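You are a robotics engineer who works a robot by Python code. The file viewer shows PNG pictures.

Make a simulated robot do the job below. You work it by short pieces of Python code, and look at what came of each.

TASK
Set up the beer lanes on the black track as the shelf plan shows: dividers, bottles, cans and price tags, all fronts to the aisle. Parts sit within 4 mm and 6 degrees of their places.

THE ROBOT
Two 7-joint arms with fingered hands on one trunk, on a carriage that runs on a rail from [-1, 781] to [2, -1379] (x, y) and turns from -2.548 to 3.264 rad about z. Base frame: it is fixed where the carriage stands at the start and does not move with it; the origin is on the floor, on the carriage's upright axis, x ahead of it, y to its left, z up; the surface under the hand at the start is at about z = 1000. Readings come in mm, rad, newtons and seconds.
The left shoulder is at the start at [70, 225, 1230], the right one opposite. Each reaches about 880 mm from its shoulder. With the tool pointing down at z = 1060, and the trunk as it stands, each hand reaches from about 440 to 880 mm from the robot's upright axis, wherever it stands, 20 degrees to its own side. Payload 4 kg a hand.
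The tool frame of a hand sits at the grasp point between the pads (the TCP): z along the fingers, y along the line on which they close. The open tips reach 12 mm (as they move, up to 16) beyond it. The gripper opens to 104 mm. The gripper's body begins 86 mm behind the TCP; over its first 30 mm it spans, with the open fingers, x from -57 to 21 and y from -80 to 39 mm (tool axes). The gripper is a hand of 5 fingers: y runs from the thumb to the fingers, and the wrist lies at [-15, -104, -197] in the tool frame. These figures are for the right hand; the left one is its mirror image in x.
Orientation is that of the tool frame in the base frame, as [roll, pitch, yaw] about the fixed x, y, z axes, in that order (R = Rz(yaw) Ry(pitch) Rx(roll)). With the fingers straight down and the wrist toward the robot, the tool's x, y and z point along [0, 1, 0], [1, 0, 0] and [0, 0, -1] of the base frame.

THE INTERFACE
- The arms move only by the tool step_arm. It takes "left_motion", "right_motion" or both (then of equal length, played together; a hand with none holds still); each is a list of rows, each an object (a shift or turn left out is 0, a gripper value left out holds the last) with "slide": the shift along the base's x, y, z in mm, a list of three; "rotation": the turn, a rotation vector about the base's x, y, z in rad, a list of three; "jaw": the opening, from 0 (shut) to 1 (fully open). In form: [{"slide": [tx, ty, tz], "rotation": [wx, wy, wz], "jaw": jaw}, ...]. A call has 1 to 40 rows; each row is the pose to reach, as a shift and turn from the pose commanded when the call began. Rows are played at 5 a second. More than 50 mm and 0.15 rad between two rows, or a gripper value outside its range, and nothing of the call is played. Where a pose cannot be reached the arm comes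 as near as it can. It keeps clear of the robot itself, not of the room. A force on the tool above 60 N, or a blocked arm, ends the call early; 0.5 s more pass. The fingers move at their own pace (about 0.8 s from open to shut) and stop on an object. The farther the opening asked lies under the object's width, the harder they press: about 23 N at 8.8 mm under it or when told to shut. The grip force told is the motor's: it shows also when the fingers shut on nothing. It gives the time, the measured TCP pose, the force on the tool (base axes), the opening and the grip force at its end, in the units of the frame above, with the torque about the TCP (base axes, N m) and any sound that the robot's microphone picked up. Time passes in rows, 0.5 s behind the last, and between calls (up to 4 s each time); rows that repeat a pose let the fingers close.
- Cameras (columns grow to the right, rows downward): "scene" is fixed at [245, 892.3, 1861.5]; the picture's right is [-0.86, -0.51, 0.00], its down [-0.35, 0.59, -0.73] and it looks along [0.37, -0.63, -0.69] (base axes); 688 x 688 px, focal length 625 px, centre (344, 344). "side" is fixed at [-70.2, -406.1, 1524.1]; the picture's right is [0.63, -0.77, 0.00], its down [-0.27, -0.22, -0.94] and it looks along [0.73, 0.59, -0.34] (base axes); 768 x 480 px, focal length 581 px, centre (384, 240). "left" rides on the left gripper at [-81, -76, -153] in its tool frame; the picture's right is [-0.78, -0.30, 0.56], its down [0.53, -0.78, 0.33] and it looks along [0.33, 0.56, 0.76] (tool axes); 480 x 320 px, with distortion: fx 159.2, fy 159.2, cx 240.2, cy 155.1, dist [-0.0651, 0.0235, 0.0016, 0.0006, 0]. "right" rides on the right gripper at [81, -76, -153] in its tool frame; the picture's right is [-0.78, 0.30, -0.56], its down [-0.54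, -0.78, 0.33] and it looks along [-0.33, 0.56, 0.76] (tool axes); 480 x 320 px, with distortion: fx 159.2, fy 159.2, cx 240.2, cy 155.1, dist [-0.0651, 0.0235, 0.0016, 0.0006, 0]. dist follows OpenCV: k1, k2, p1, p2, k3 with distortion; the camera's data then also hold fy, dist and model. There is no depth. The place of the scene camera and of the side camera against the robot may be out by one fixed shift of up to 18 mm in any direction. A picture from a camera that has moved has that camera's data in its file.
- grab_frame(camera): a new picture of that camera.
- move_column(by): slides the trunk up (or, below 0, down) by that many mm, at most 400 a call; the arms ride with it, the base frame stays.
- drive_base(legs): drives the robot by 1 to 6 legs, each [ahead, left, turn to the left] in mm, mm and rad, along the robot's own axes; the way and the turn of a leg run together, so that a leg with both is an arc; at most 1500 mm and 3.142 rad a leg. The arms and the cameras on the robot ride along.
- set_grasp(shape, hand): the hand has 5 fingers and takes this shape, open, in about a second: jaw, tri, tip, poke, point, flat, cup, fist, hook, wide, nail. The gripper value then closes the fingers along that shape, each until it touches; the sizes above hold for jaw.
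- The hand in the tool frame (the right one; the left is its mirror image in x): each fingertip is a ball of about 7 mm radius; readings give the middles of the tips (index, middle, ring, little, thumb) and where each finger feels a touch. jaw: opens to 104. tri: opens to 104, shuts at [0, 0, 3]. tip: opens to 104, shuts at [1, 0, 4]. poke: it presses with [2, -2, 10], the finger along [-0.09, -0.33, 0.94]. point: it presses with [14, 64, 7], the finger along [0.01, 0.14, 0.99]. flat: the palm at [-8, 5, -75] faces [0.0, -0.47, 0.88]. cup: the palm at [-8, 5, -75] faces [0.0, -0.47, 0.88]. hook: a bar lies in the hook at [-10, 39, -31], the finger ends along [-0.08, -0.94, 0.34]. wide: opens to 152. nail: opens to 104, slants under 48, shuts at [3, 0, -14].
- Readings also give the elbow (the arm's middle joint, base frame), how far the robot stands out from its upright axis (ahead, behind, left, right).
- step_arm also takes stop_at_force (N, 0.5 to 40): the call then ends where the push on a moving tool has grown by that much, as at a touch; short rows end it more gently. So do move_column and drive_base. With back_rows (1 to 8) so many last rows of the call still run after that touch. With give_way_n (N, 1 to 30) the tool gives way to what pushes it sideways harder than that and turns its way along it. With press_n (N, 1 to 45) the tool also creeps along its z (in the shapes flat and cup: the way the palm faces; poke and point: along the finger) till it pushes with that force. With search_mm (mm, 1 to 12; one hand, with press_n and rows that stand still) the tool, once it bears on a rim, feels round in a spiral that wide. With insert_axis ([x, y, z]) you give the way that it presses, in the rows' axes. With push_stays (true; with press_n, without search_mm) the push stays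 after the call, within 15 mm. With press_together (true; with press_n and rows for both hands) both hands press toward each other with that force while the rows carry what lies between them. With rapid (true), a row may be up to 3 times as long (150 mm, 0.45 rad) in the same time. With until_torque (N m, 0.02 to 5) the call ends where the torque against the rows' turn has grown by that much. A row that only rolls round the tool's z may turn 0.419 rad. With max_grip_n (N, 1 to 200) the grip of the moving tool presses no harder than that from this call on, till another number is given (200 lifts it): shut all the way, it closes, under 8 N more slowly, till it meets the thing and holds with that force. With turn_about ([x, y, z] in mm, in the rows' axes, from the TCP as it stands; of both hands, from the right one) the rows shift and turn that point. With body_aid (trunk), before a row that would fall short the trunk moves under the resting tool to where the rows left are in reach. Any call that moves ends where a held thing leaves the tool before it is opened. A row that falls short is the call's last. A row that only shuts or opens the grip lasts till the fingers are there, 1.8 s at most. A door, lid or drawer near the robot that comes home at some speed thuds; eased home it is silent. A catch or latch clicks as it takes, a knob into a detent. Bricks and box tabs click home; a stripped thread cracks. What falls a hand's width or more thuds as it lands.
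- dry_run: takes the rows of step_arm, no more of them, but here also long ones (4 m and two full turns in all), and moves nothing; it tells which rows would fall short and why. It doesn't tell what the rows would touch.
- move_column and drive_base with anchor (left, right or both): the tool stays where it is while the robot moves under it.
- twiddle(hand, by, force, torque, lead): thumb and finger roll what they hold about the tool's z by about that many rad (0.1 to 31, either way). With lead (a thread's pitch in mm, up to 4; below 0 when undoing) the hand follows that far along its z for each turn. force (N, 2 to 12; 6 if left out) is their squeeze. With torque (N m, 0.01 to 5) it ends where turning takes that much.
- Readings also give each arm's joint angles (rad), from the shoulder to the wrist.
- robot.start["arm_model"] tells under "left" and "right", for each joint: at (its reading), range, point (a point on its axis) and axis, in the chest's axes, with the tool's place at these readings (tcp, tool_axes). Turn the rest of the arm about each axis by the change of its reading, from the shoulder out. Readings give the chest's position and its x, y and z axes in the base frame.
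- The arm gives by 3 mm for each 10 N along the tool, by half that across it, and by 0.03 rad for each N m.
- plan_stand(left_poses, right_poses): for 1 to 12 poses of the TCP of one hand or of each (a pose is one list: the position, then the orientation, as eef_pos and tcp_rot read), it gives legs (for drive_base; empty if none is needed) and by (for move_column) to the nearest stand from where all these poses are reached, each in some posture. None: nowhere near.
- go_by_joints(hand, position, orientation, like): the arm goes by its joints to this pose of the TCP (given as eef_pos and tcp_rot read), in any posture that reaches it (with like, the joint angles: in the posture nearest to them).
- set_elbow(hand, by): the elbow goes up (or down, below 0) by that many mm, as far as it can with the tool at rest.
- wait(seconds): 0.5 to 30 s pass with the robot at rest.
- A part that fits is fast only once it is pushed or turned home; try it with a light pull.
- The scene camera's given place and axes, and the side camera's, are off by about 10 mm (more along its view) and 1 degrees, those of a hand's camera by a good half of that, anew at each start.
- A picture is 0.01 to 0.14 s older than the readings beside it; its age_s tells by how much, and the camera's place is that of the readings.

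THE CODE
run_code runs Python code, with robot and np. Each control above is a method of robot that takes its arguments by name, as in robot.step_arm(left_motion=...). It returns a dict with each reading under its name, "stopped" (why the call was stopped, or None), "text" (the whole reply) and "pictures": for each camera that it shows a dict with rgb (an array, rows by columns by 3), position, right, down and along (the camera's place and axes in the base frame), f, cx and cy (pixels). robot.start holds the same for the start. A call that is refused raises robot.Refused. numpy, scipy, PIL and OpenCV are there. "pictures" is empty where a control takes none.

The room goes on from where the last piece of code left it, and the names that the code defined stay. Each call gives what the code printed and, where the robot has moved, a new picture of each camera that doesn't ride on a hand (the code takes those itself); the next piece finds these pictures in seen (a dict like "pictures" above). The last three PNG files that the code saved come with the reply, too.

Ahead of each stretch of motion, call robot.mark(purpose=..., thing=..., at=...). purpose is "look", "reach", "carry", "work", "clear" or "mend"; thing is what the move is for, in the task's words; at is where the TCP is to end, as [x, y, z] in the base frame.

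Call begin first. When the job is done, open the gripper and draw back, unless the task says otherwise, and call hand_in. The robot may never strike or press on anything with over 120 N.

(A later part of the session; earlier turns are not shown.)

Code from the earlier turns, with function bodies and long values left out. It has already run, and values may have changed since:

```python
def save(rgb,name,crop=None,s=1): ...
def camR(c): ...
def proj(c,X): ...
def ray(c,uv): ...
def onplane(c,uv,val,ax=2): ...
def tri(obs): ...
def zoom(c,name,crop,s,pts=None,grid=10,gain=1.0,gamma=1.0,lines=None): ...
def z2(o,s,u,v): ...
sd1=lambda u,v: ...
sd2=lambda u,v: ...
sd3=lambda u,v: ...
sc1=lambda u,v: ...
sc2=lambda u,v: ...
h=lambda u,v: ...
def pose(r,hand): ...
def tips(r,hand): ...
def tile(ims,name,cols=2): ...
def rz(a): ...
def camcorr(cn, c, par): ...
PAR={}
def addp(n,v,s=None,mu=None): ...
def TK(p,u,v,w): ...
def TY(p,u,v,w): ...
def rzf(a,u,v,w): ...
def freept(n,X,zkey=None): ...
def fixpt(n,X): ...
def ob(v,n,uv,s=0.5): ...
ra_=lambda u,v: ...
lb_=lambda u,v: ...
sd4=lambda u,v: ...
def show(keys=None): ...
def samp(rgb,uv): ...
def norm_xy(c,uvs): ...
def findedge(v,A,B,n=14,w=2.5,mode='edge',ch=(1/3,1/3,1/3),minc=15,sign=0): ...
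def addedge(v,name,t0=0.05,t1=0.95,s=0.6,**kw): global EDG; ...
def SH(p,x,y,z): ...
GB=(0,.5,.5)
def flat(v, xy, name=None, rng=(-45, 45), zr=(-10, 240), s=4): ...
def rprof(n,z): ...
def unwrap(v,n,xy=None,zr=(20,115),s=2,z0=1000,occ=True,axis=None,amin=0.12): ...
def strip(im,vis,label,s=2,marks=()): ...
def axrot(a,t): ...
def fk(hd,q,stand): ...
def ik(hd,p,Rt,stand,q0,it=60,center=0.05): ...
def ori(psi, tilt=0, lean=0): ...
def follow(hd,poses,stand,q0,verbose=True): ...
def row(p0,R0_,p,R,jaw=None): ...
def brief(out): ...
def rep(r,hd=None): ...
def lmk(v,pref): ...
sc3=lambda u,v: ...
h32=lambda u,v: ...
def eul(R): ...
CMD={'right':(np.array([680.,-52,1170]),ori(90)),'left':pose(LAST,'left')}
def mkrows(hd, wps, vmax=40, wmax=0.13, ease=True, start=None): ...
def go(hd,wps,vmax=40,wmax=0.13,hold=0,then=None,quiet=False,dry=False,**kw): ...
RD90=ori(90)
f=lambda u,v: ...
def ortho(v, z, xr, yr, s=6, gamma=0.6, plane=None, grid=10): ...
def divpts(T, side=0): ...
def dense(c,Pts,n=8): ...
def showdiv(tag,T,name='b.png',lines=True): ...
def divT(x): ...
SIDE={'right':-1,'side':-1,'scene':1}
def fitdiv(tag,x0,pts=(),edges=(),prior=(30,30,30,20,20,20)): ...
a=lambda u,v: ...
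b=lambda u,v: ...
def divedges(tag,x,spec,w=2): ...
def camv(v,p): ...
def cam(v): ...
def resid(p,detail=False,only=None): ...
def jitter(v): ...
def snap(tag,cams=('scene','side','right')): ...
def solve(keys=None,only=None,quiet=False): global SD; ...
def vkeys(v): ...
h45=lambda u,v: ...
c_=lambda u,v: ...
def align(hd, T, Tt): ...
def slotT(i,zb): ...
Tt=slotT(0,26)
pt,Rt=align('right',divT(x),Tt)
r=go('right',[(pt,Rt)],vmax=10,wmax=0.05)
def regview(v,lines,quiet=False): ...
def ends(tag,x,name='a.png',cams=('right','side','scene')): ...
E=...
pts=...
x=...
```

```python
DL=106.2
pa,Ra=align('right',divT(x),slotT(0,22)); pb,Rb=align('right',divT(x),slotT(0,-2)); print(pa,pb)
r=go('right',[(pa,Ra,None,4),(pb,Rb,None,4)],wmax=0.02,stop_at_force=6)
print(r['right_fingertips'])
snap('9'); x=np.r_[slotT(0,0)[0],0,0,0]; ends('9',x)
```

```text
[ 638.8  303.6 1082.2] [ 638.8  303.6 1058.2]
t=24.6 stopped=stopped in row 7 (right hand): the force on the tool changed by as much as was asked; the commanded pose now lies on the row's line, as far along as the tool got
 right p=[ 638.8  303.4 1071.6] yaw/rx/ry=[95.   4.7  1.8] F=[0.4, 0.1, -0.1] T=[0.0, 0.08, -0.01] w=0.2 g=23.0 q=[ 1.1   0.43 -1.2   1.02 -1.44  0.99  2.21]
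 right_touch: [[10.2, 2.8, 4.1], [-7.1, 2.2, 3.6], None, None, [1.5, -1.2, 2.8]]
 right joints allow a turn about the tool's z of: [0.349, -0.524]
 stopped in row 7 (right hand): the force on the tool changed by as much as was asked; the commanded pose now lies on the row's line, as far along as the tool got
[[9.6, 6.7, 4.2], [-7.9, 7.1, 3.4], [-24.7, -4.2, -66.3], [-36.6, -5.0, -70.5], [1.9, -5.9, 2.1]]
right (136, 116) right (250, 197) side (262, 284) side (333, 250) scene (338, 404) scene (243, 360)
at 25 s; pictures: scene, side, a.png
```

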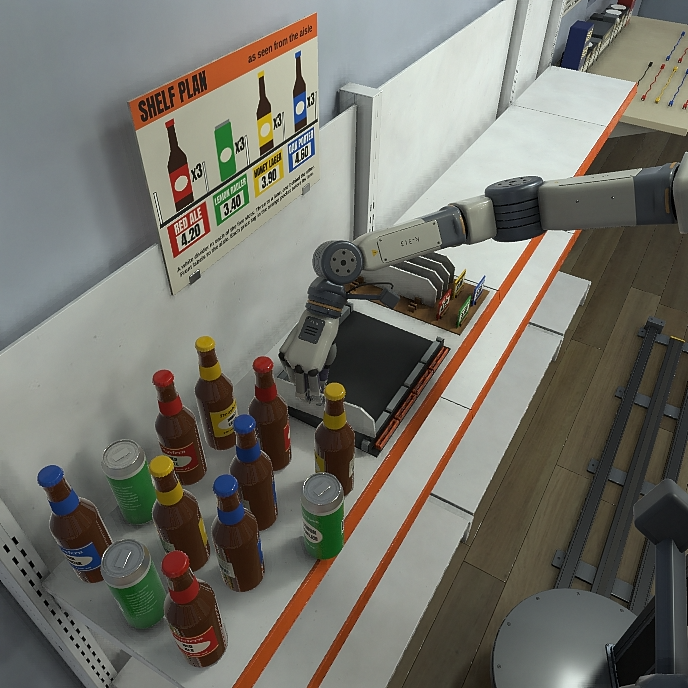

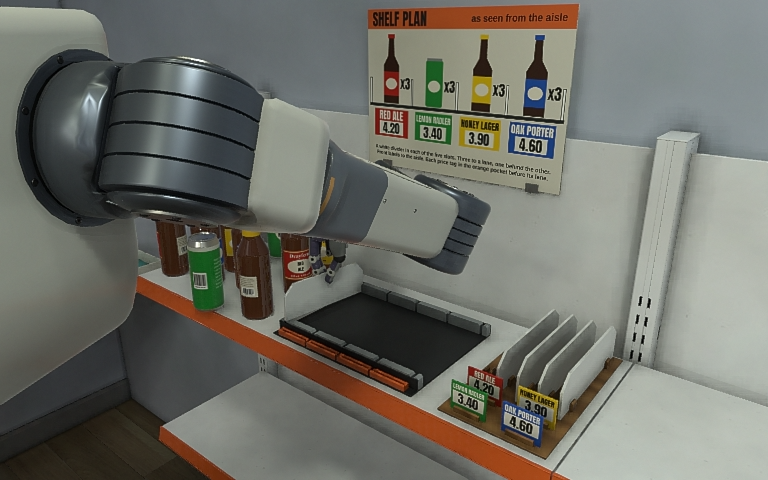

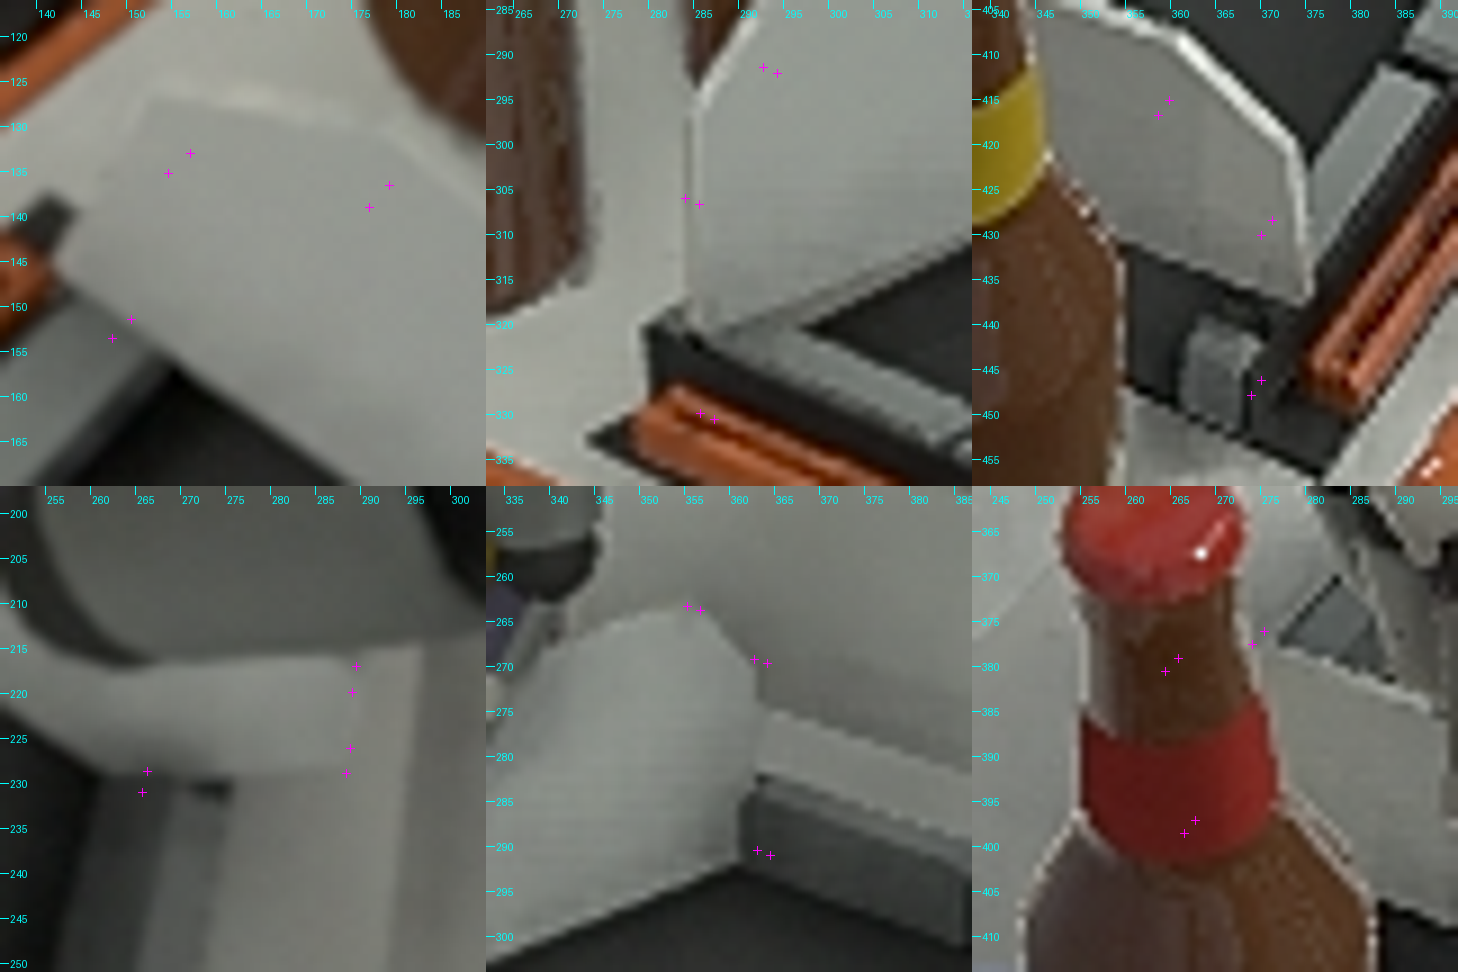

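```python
regview('right9',[('front',.34,.62,dict(n=20,ch=GB,w=3)),('footB',.45,.85,dict(s=1,w=2.5))])
pts=[('right',4,(288,229)),('right',1,(152.8,127)),('right',2,(176.5,130.5)),('right',0,(142,146)),
('side',3,(355.8,263)),('side',4,(363,270)),('side',1,(286,296.5)),('side',0,(286,321)),('scene',0,(374.6,437.6)),('scene',1,(373,421.8)),('scene',2,(360.5,409))]
x=fitdiv('9',np.r_[slotT(0,10)[0],0,9,0],pts,[],prior=(9,9,9,9,9,9))
E=divedges('9',x,[('right',5,-1,.15,.85),('side',5,-1,.1,.6),('side',2,1,.03,.2),('scene',5,1,.87,.97),('scene',1,-1,.1,.9),('scene',2,-1,.02,.12)])
x=fitdiv('9',x,pts,E,prior=(9,9,9,9,9,9))
print([np.round(proj(cam(cn+'9'),divpts(divT(x),SIDE[cn])[k])[0]-uv,1).tolist() for cn,k,uv in pts])
zt=PAR['z0']+PAR['hr']
tile([ortho(v,zt,(505,560),(270,330),s=11) for v in ['right9','right8','scene9','scene1']],'a.png',2)
```

```text
right9 [np.float64(0.3), np.float64(0.0), np.float64(-0.8), np.float64(0.1), np.float64(-0.0), np.float64(0.5)] [('front', np.float64(-0.07), np.float64(0.49)), ('footB', np.float64(0.13), np.float64(0.07))]
div [ 629.7  300.  1013.6] roll/pitch/yaw deg [-2.   5.1  1.1] sd [0.4 0.9 0.6 1.5 0.6 0.7] rms 1.73 ends [ 524.   298.2 1023.1] [ 735.5  301.8 1004. ]
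div [ 630.1  300.2 1013.8] roll/pitch/yaw deg [-3.2  5.   1.5] sd [0.4 0.4 0.4 0.8 0.5 0.5] rms 1.21 ends [ 524.3  297.6 1023.1] [ 735.8  302.7 1004.5]
[[0.3, -1.8], [0.4, -1.5], [3.8, -0.3], [0.0, 0.7], [0.0, -0.7], [-0.1, -0.6], [-0.4, 0.9], [0.6, 2.0], [0.4, 1.7], [0.3, -0.6], [-0.2, -0.2]]
at 25 s; pictures: a.png
```

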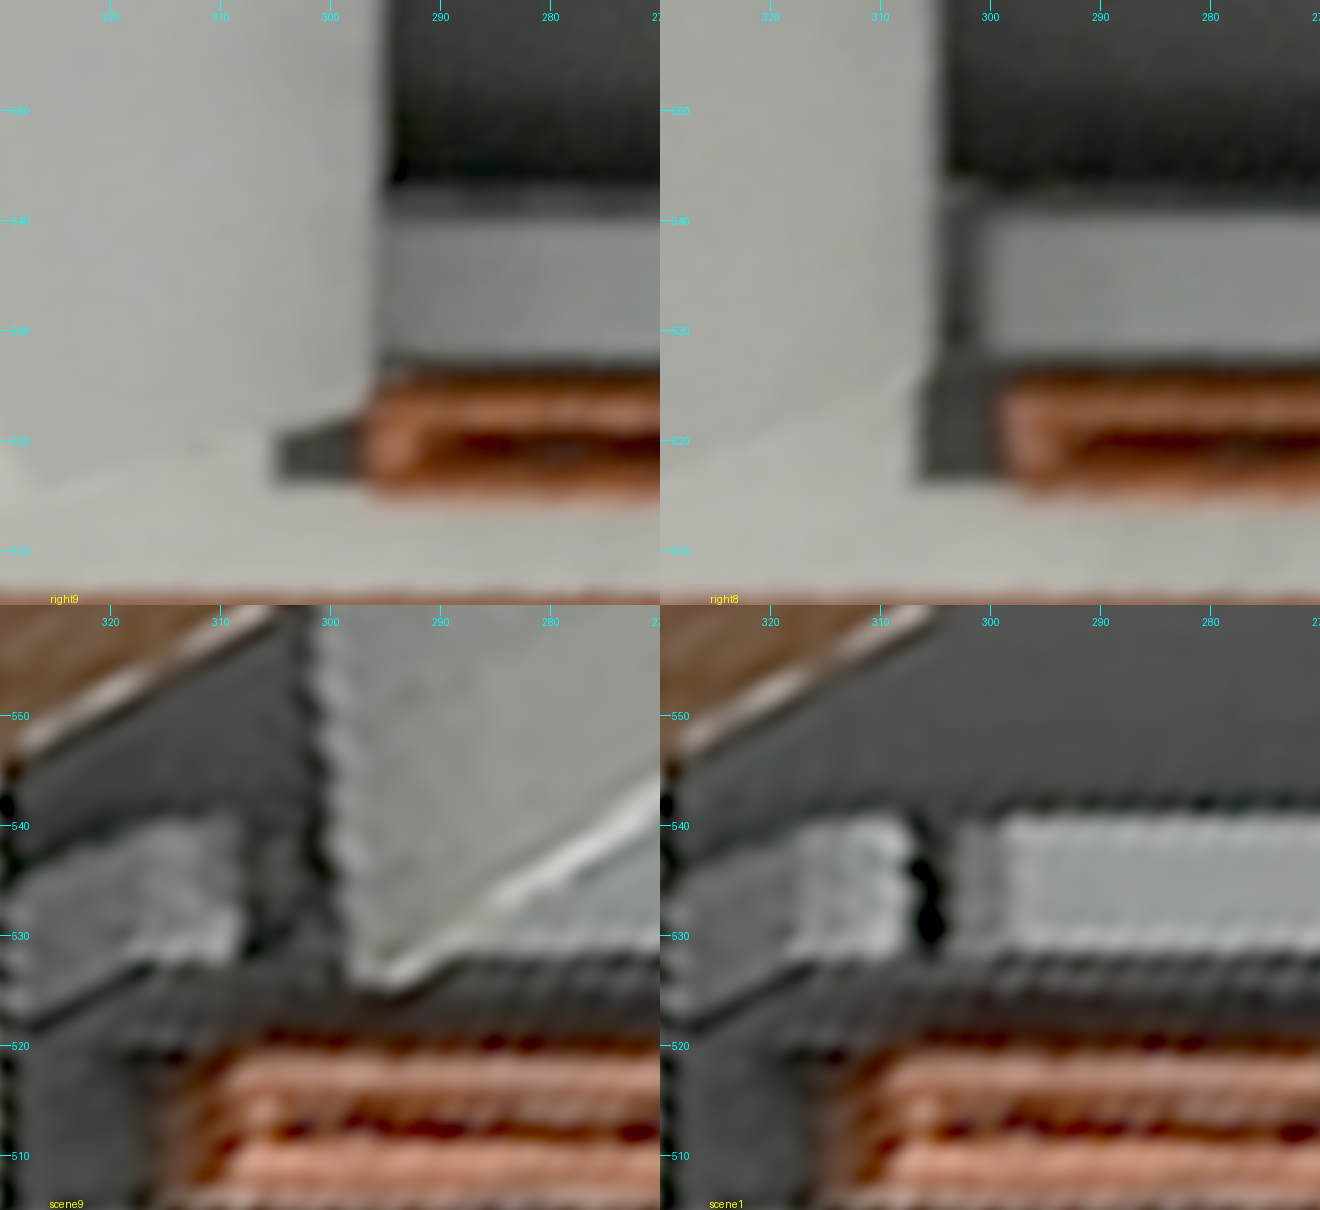

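```python
robot.mark(purpose='mend',thing='first divider',at=[643,306,1072])
p,R=CMD['right']
r=go('right',[(p+[5.5,3.0,1.0],rz(np.radians(-1.9))@R)],vmax=3,wmax=0.015,stop_at_force=8)
snap('10')
regview('right10',[('front',.34,.62,dict(n=20,ch=GB,w=3)),('footB',.45,.85,dict(s=1,w=2.5))])
x=np.r_[635.6,304.7,1014,0,np.radians(5)*100,0]; ends('10',x,'b.png')
tile([ortho(v,zt,(505,560),(270,330),s=11) for v in ['right10','scene10']],'a.png',2)
```

```text
t=25.9 stopped=None
 right p=[ 642.9  307.1 1072.2] yaw/rx/ry=[93.4  4.8  1.6] F=[-3.0, 0.0, 0.3] T=[-0.01, 0.04, 0.0] w=0.2 g=23.1 q=[ 1.1   0.42 -1.2   1.   -1.44  0.98  2.24]
 right_touch: [[10.0, 2.9, 4.5], [-7.7, 2.9, 2.4], None, None, [2.0, -1.4, 3.8]]
 right joints allow a turn about the tool's z of: [0.349, -0.524]
right10 [np.float64(1.5), np.float64(-0.0), np.float64(-0.7), np.float64(0.1), np.float64(-0.6), np.float64(0.4)] [('front', np.float64(-0.09), np.float64(0.48)), ('footB', np.float64(0.06), np.float64(0.19))]
right (134, 109) right (250, 196) side (263, 273) side (333, 248) scene (336, 396) scene (241, 359)
at 26 s; pictures: scene, side, b.png, a.png
```

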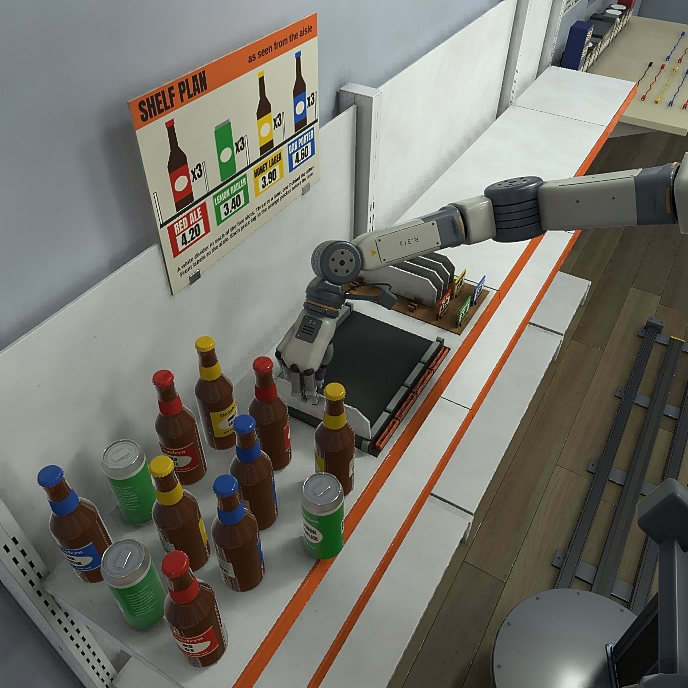

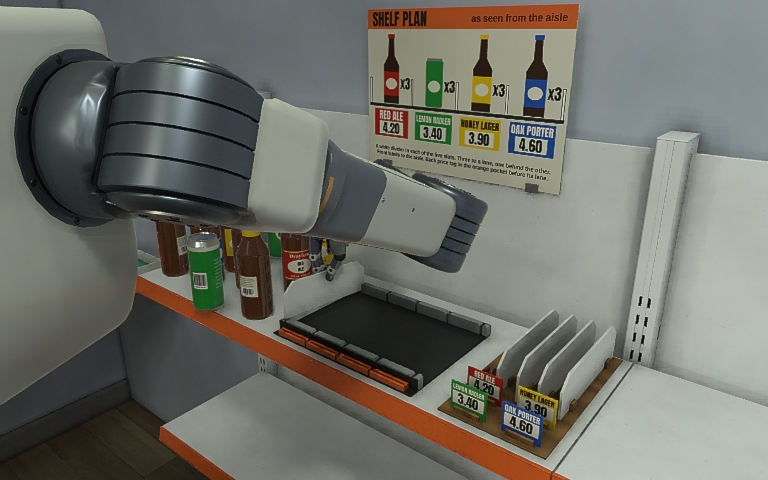

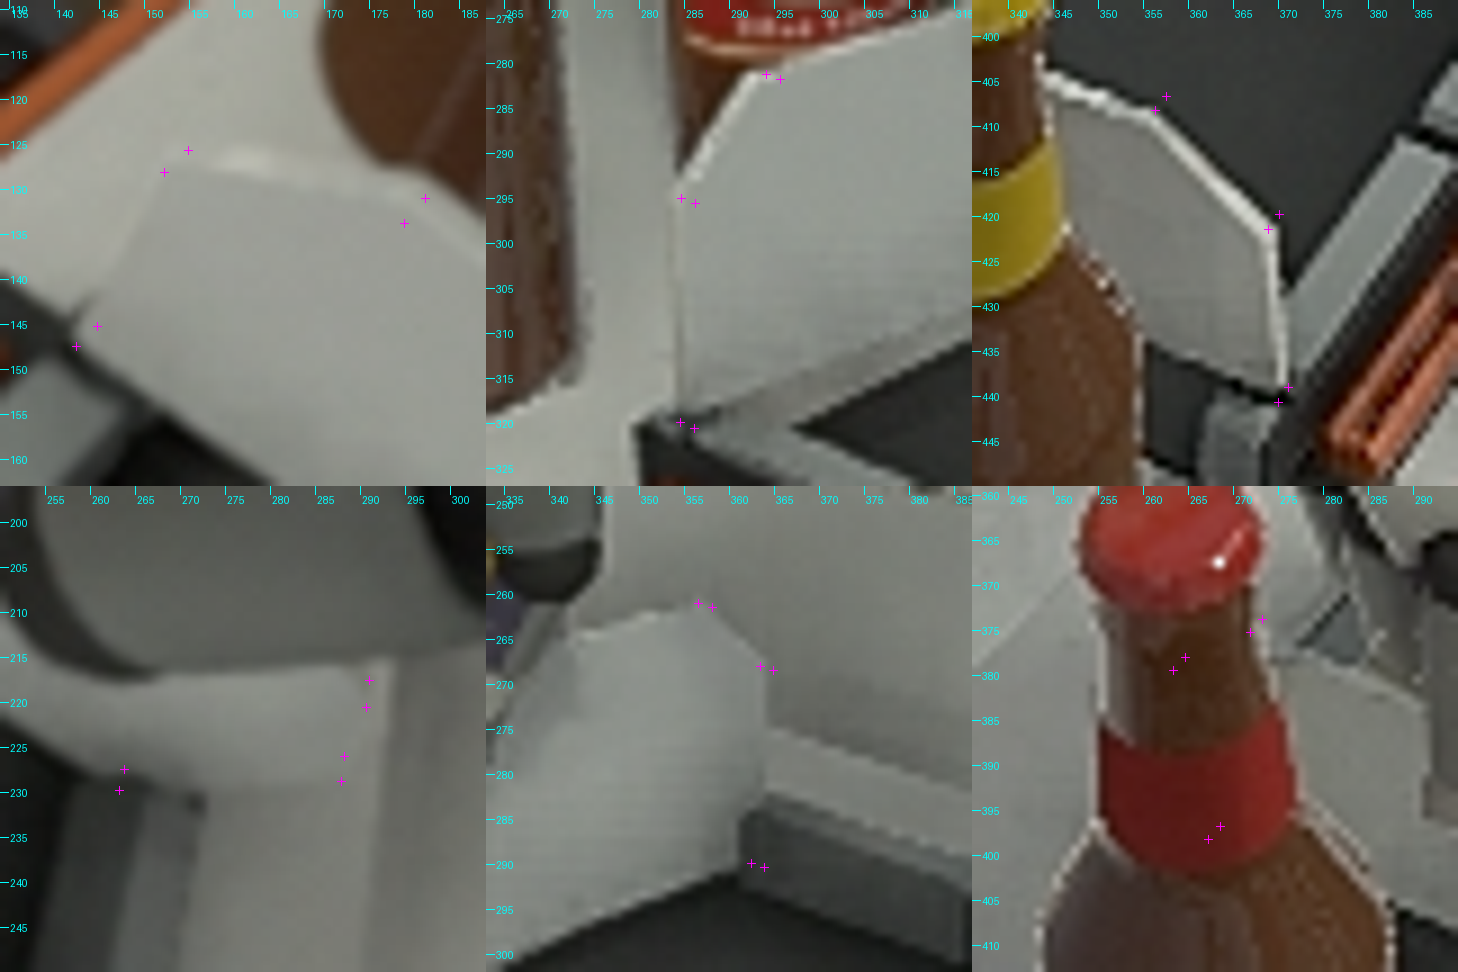

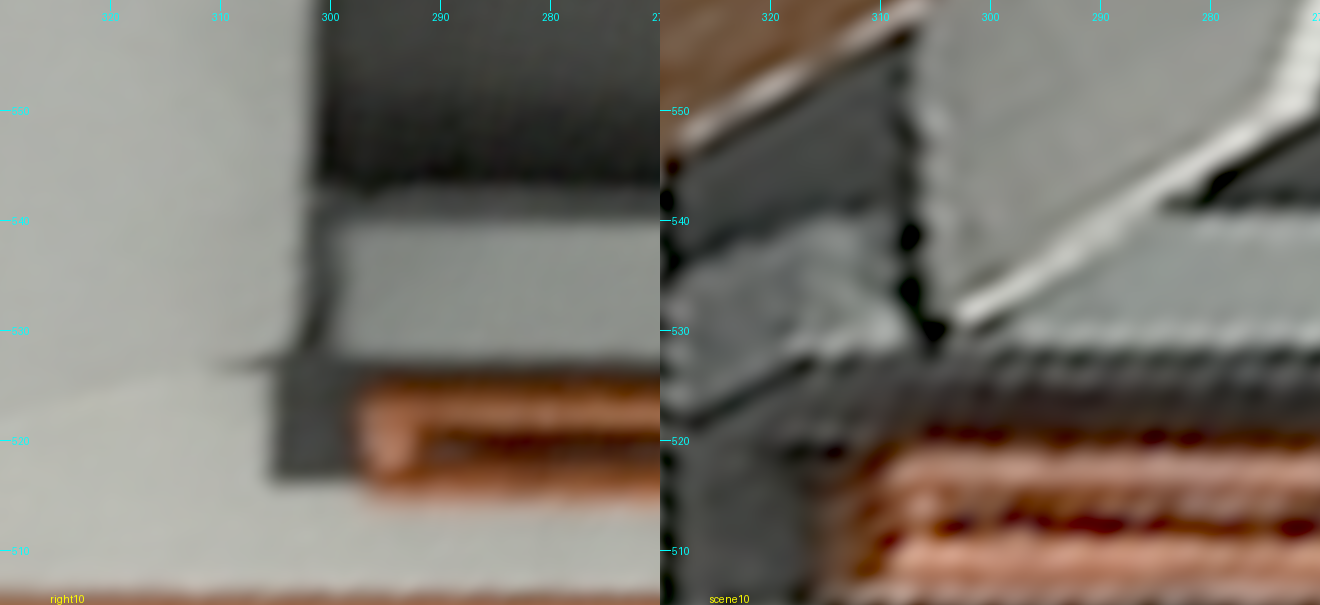

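```python
robot.mark(purpose='carry',thing='first divider',at=[639,306,1060])
x=np.r_[635.6,304.7,1014.3,0,np.radians(5)*100,0]
pa,Ra=align('right',divT(x),slotT(0,0.5)); pb,Rb=align('right',divT(x),slotT(0,-3)); pa[1]-=.7; pb[1]-=.7; print(pa,pb)
r=go('right',[(pa,Ra,None,3),(pb,Rb,None,3)],wmax=0.02,stop_at_force=8)
snap('11'); x=np.r_[slotT(0,0)[0],0,0,0]; ends('11',x)
```

```text
[ 640.6  305.5 1062.1] [ 640.6  305.5 1058.6]
t=27.9 stopped=None
 right p=[ 639.2  306.2 1059.3] yaw/rx/ry=[93.3  4.9 -3.5] F=[-4.9, -1.0, 4.3] T=[0.01, 0.08, 0.02] w=0.3 g=23.1 q=[ 1.08  0.46 -1.23  1.1  -1.52  0.88  2.28]
 right_touch: [[9.5, 2.4, 3.6], [-8.6, 2.5, 3.3], None, None, [1.5, -1.3, 2.5]]
 right joints allow a turn about the tool's z of: [0.349, -0.698]
right (135, 109) right (251, 196) side (262, 284) side (333, 250) scene (338, 404) scene (243, 360)
at 28 s; pictures: scene, side, a.png
```

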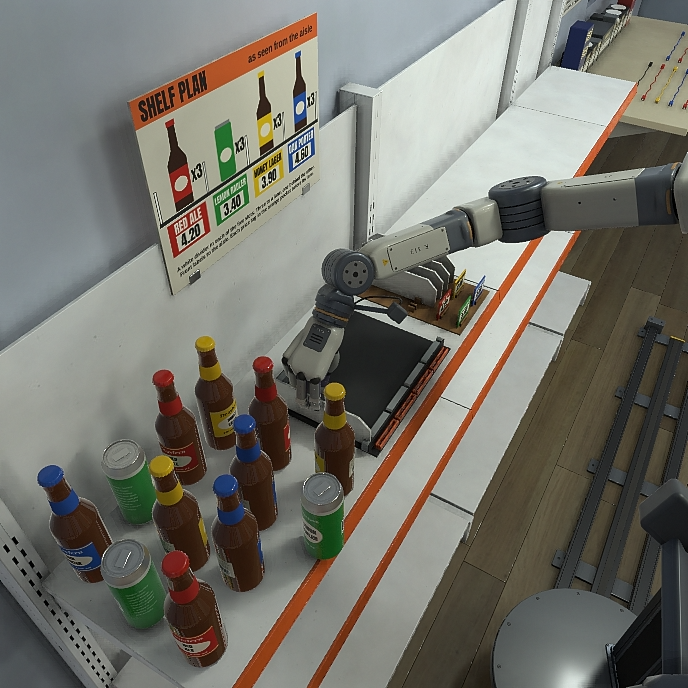

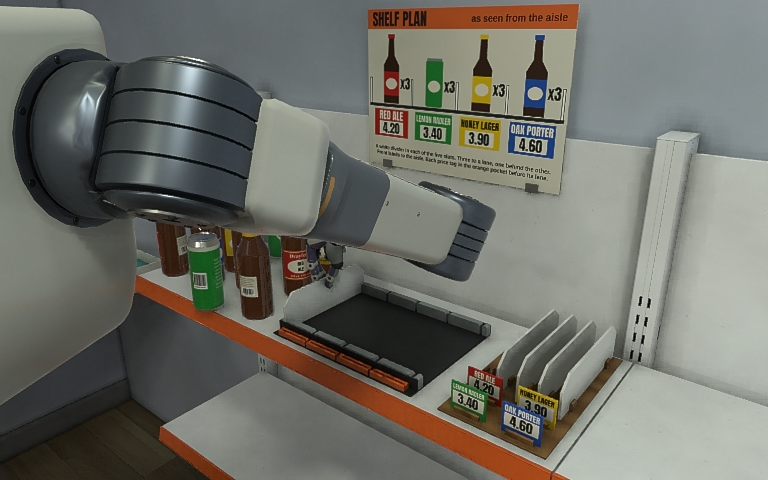

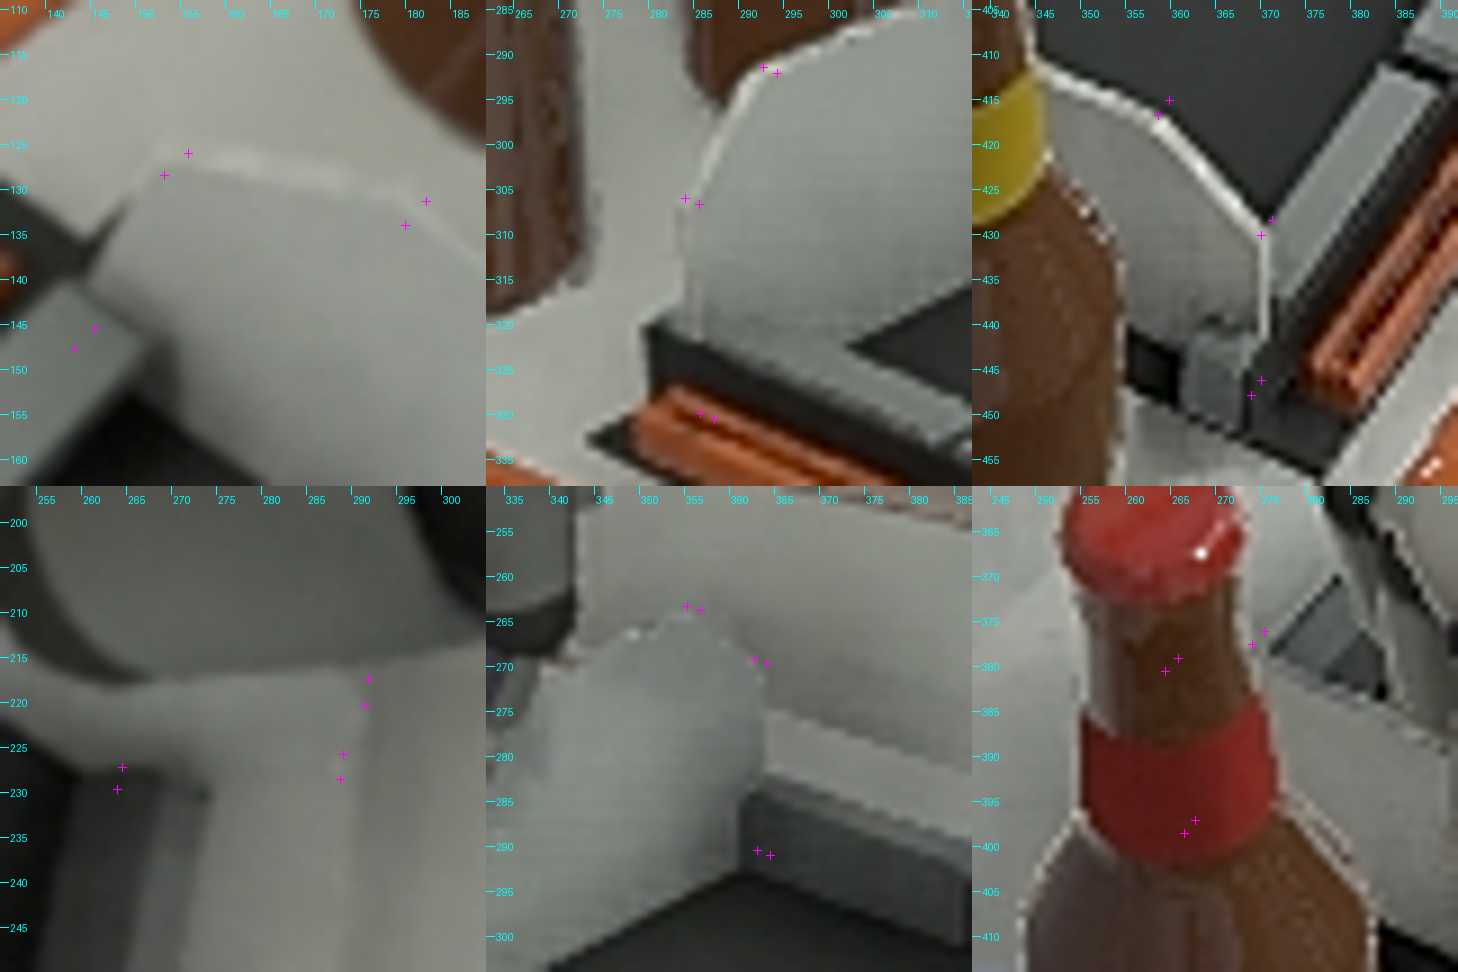

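```python
regview('right11',[('front',.34,.62,dict(n=20,ch=GB,w=3)),('footB',.45,.85,dict(s=1,w=2.5))])
pts=[('right',4,(289.5,228.5)),('right',1,(153,127.5)),('right',2,(179,133.3)),
('side',3,(355.3,264)),('side',4,(362.8,270.5)),('side',2,(292.3,292.3)),('side',1,(284.5,306.5)),('scene',1,(370,430.5)),('scene',2,(358,417.8))]
E=divedges('11',x,[('right',5,-1,.2,.8),('side',5,-1,.1,.7),('side',2,1,.03,.2),('scene',1,-1,.1,.9),('scene',2,-1,.02,.12),('scene',0,-1,.5,.9)])
xs=fitdiv('11',x,pts,E,prior=(9,9,9,9,9,9))
def rackxy(i): return TY(PAR,PAR['dx'],PAR['dy']+(2-i)*PAR['dp'],0)
robot.mark(purpose='clear',thing='first divider',at=[639,305,1100])
p,R=CMD['right']
r=go('right',[(p+[-1.5,0,0.5],R,0.14)],hold=1,quiet=True)
robot.mark(purpose='reach',thing='second divider',at=[698,-84,1061])
g=rackxy(1); print(g)
r=go('right',[(p+[-1.5,0,36],R,None,20),((690,g[1]+30,1102),RD90),((g[0],g[1]+1.2,1088),RD90,None,20)])
snap('12'); ends('12',x)
```

```text
right11 [np.float64(0.7), np.float64(0.0), np.float64(-1.1), np.float64(0.0), np.float64(-0.2), np.float64(0.2)] [('front', np.float64(-0.02), np.float64(0.08)), ('footB', np.float64(0.17), np.float64(0.05))]
div [ 637.1  304.1 1002.2] roll/pitch/yaw deg [-2.2 -0.5 -0.1] sd [0.4 0.5 0.5 1.2 0.6 0.7] rms 0.86 ends [ 530.9  304.3 1001.3] [ 743.3  304.  1003.2]
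[ 697.6  -84.2 1001.2]
t=32.2 stopped=None
 right p=[ 697.6  -81.8 1085.6] yaw/rx/ry=[90.   0.1 -0.3] F=[0.6, 0.8, 0.6] T=[-0.05, 0.02, -0.01] w=15.4 g=0.0 q=[ 0.96  1.06 -1.04  1.02 -1.16  1.26  1.71]
 right joints allow a turn about the tool's z of: [0.873, -0.873]
right (202, -5) right (254, 47) side (262, 284) side (333, 250) scene (338, 404) scene (243, 360)
at 32 s; pictures: scene, side, a.png
```

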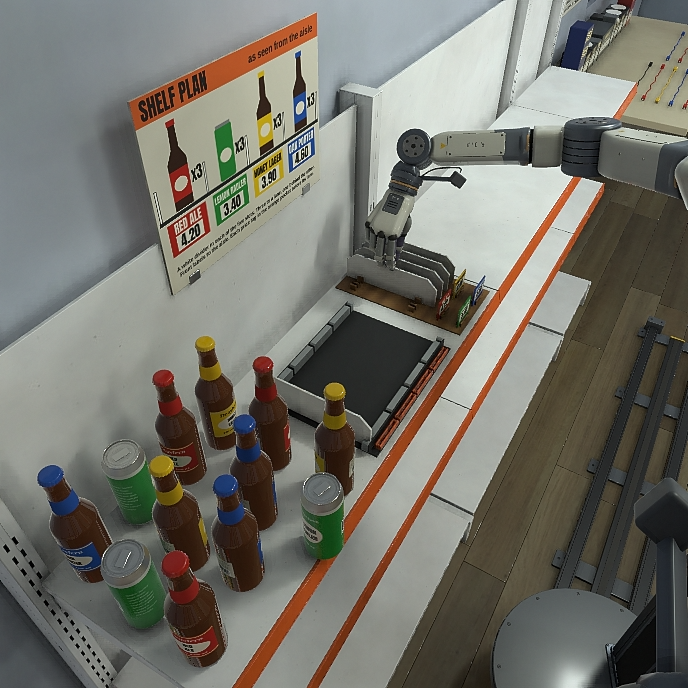

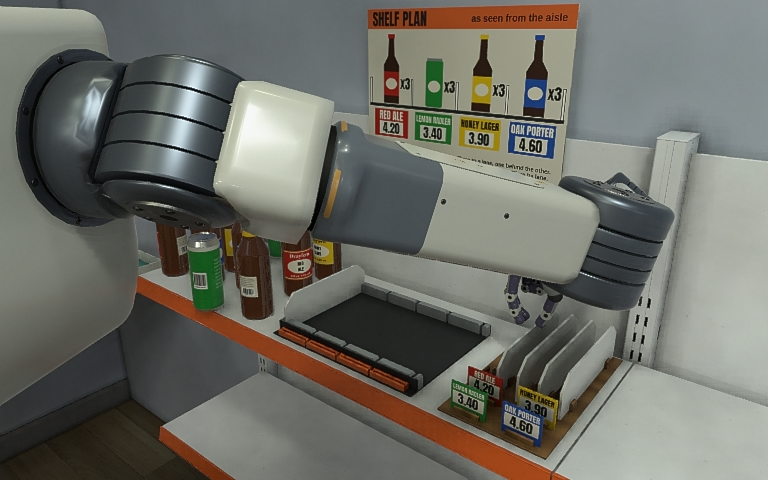

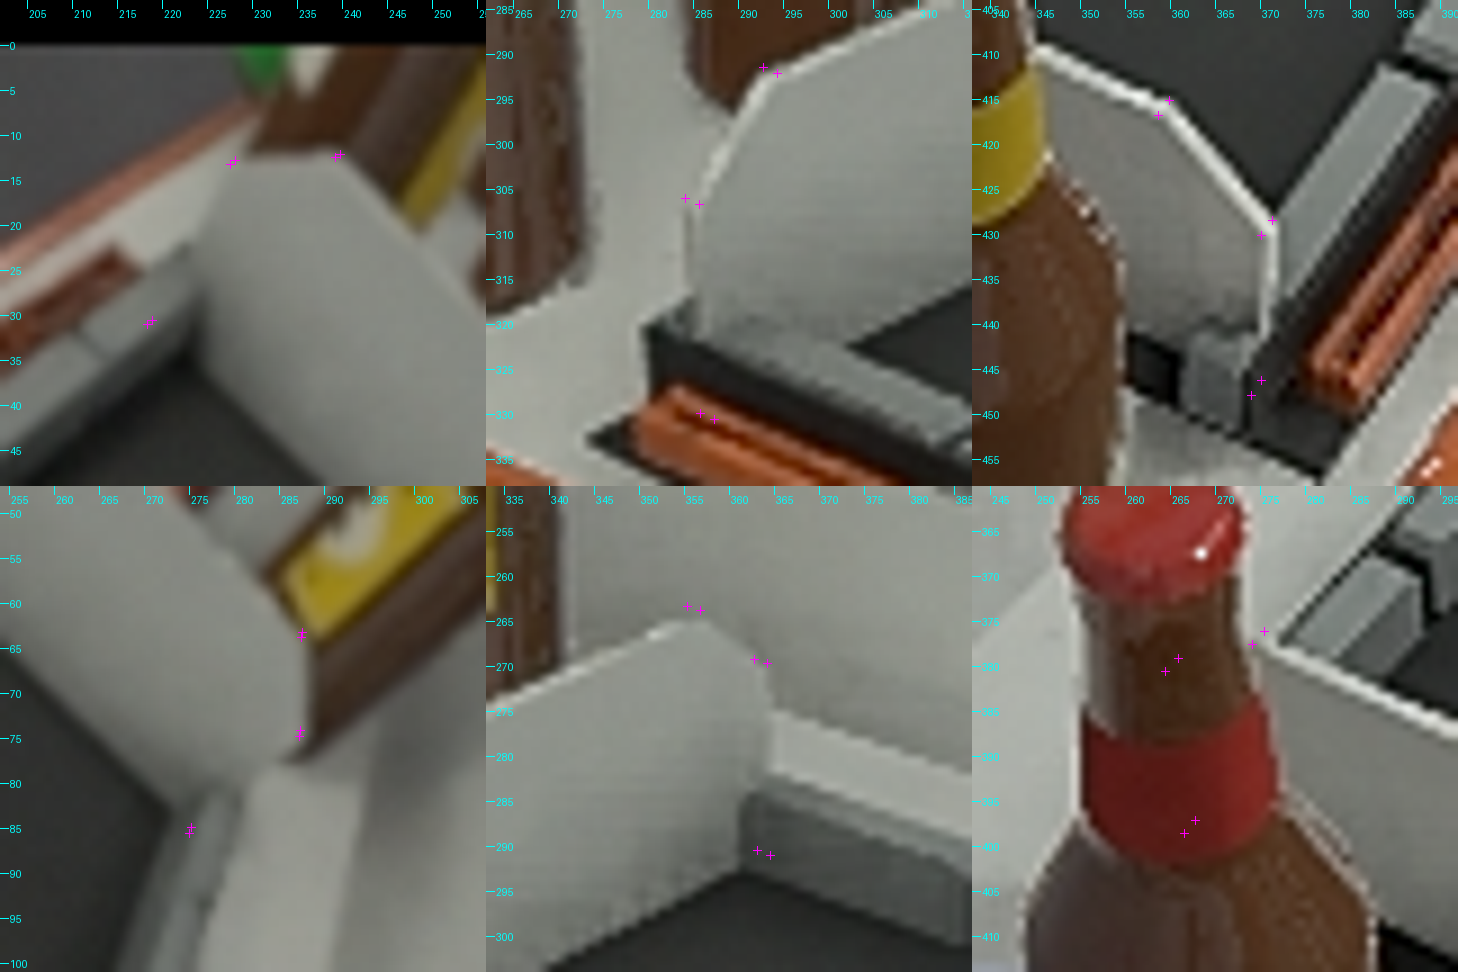

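```python
def pickdiv(i,name,grip=10):
    g=rackxy(i)
    r=go('right',[((g[0],g[1]+1.2,1061.5),RD90)],vmax=12,stop_at_force=5,quiet=True)
    if r['stopped']: rep(r,'right'); return False
    r=go('right',[((g[0],g[1]+.4,1060),RD90,0.07)],then=0,max_grip_n=grip)
    if sum(t is not None for t in (r.get('right_touch') or []))<3: print('no grip'); return False
    snap('g%d'%i,('right',))
    s=slotT(i,0)[0]
    robot.mark(purpose='carry',thing=name,at=[round(s[0]),round(s[1]),1061])
    wp=[((g[0],g[1]+.4,1078),RD90,None,10),((g[0],g[1]+.4,1100),RD90,None,20),((g[0]-2,-18,1106),RD90,None,35)]
    if i<4: wp+=[((s[0]+4,s[1]-25,1104),RD90,None,35)]
    wp+=[((s[0],s[1],1094),RD90,None,20)]
    r=go('right',wp); print(r['right_fingertips'])
    return True
REG=[('front',.1,.62,dict(n=24,ch=GB,w=3))]
ok=pickdiv(1,'second divider')
snap('13'); x=np.r_[slotT(1,0)[0][:2],1094-58.8,0,0,0]; ends('13',x); showdiv('13',divT(x))
```

```text
t=35.0 stopped=None
 right p=[ 697.7  -83.8 1058.2] yaw/rx/ry=[89.9  0.  -0.3] F=[0.3, 0.1, 0.7] T=[0.02, 0.02, -0.04] w=1.4 g=10.3 q=[ 0.93  1.03 -1.04  0.97 -1.15  1.23  1.66]
 right_touch: [[9.3, 1.3, 4.6], [-8.8, 1.1, 3.0], None, None, [0.2, -2.4, 2.2]]
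 right joints allow a turn about the tool's z of: [0.873, -0.698]
t=38.3 stopped=None
 right p=[ 638.1  232.7 1094.7] yaw/rx/ry=[89.9  0.  -0.3] F=[0.7, 0.5, -1.2] T=[-0.01, -0.01, -0.02] w=1.4 g=10.0 q=[ 1.1   0.64 -1.21  1.29 -1.55  1.    2.44]
 right_touch: [[7.8, -0.1, 4.4], [-8.2, 0.9, 2.8], None, None, [0.2, -3.2, 3.0]]
 right joints allow a turn about the tool's z of: [0.349, -1.222]
[[7.4, 5.3, 4.3], [-8.0, 5.9, 2.5], [-25.2, -5.9, -64.9], [-37.0, -5.6, -69.4], [-0.3, -9.6, 2.2]]
right (136, 115) right (256, 190) side (289, 278) side (360, 243) scene (359, 364) scene (264, 323)
at 38 s; pictures: scene, side, a.png, b.png
```

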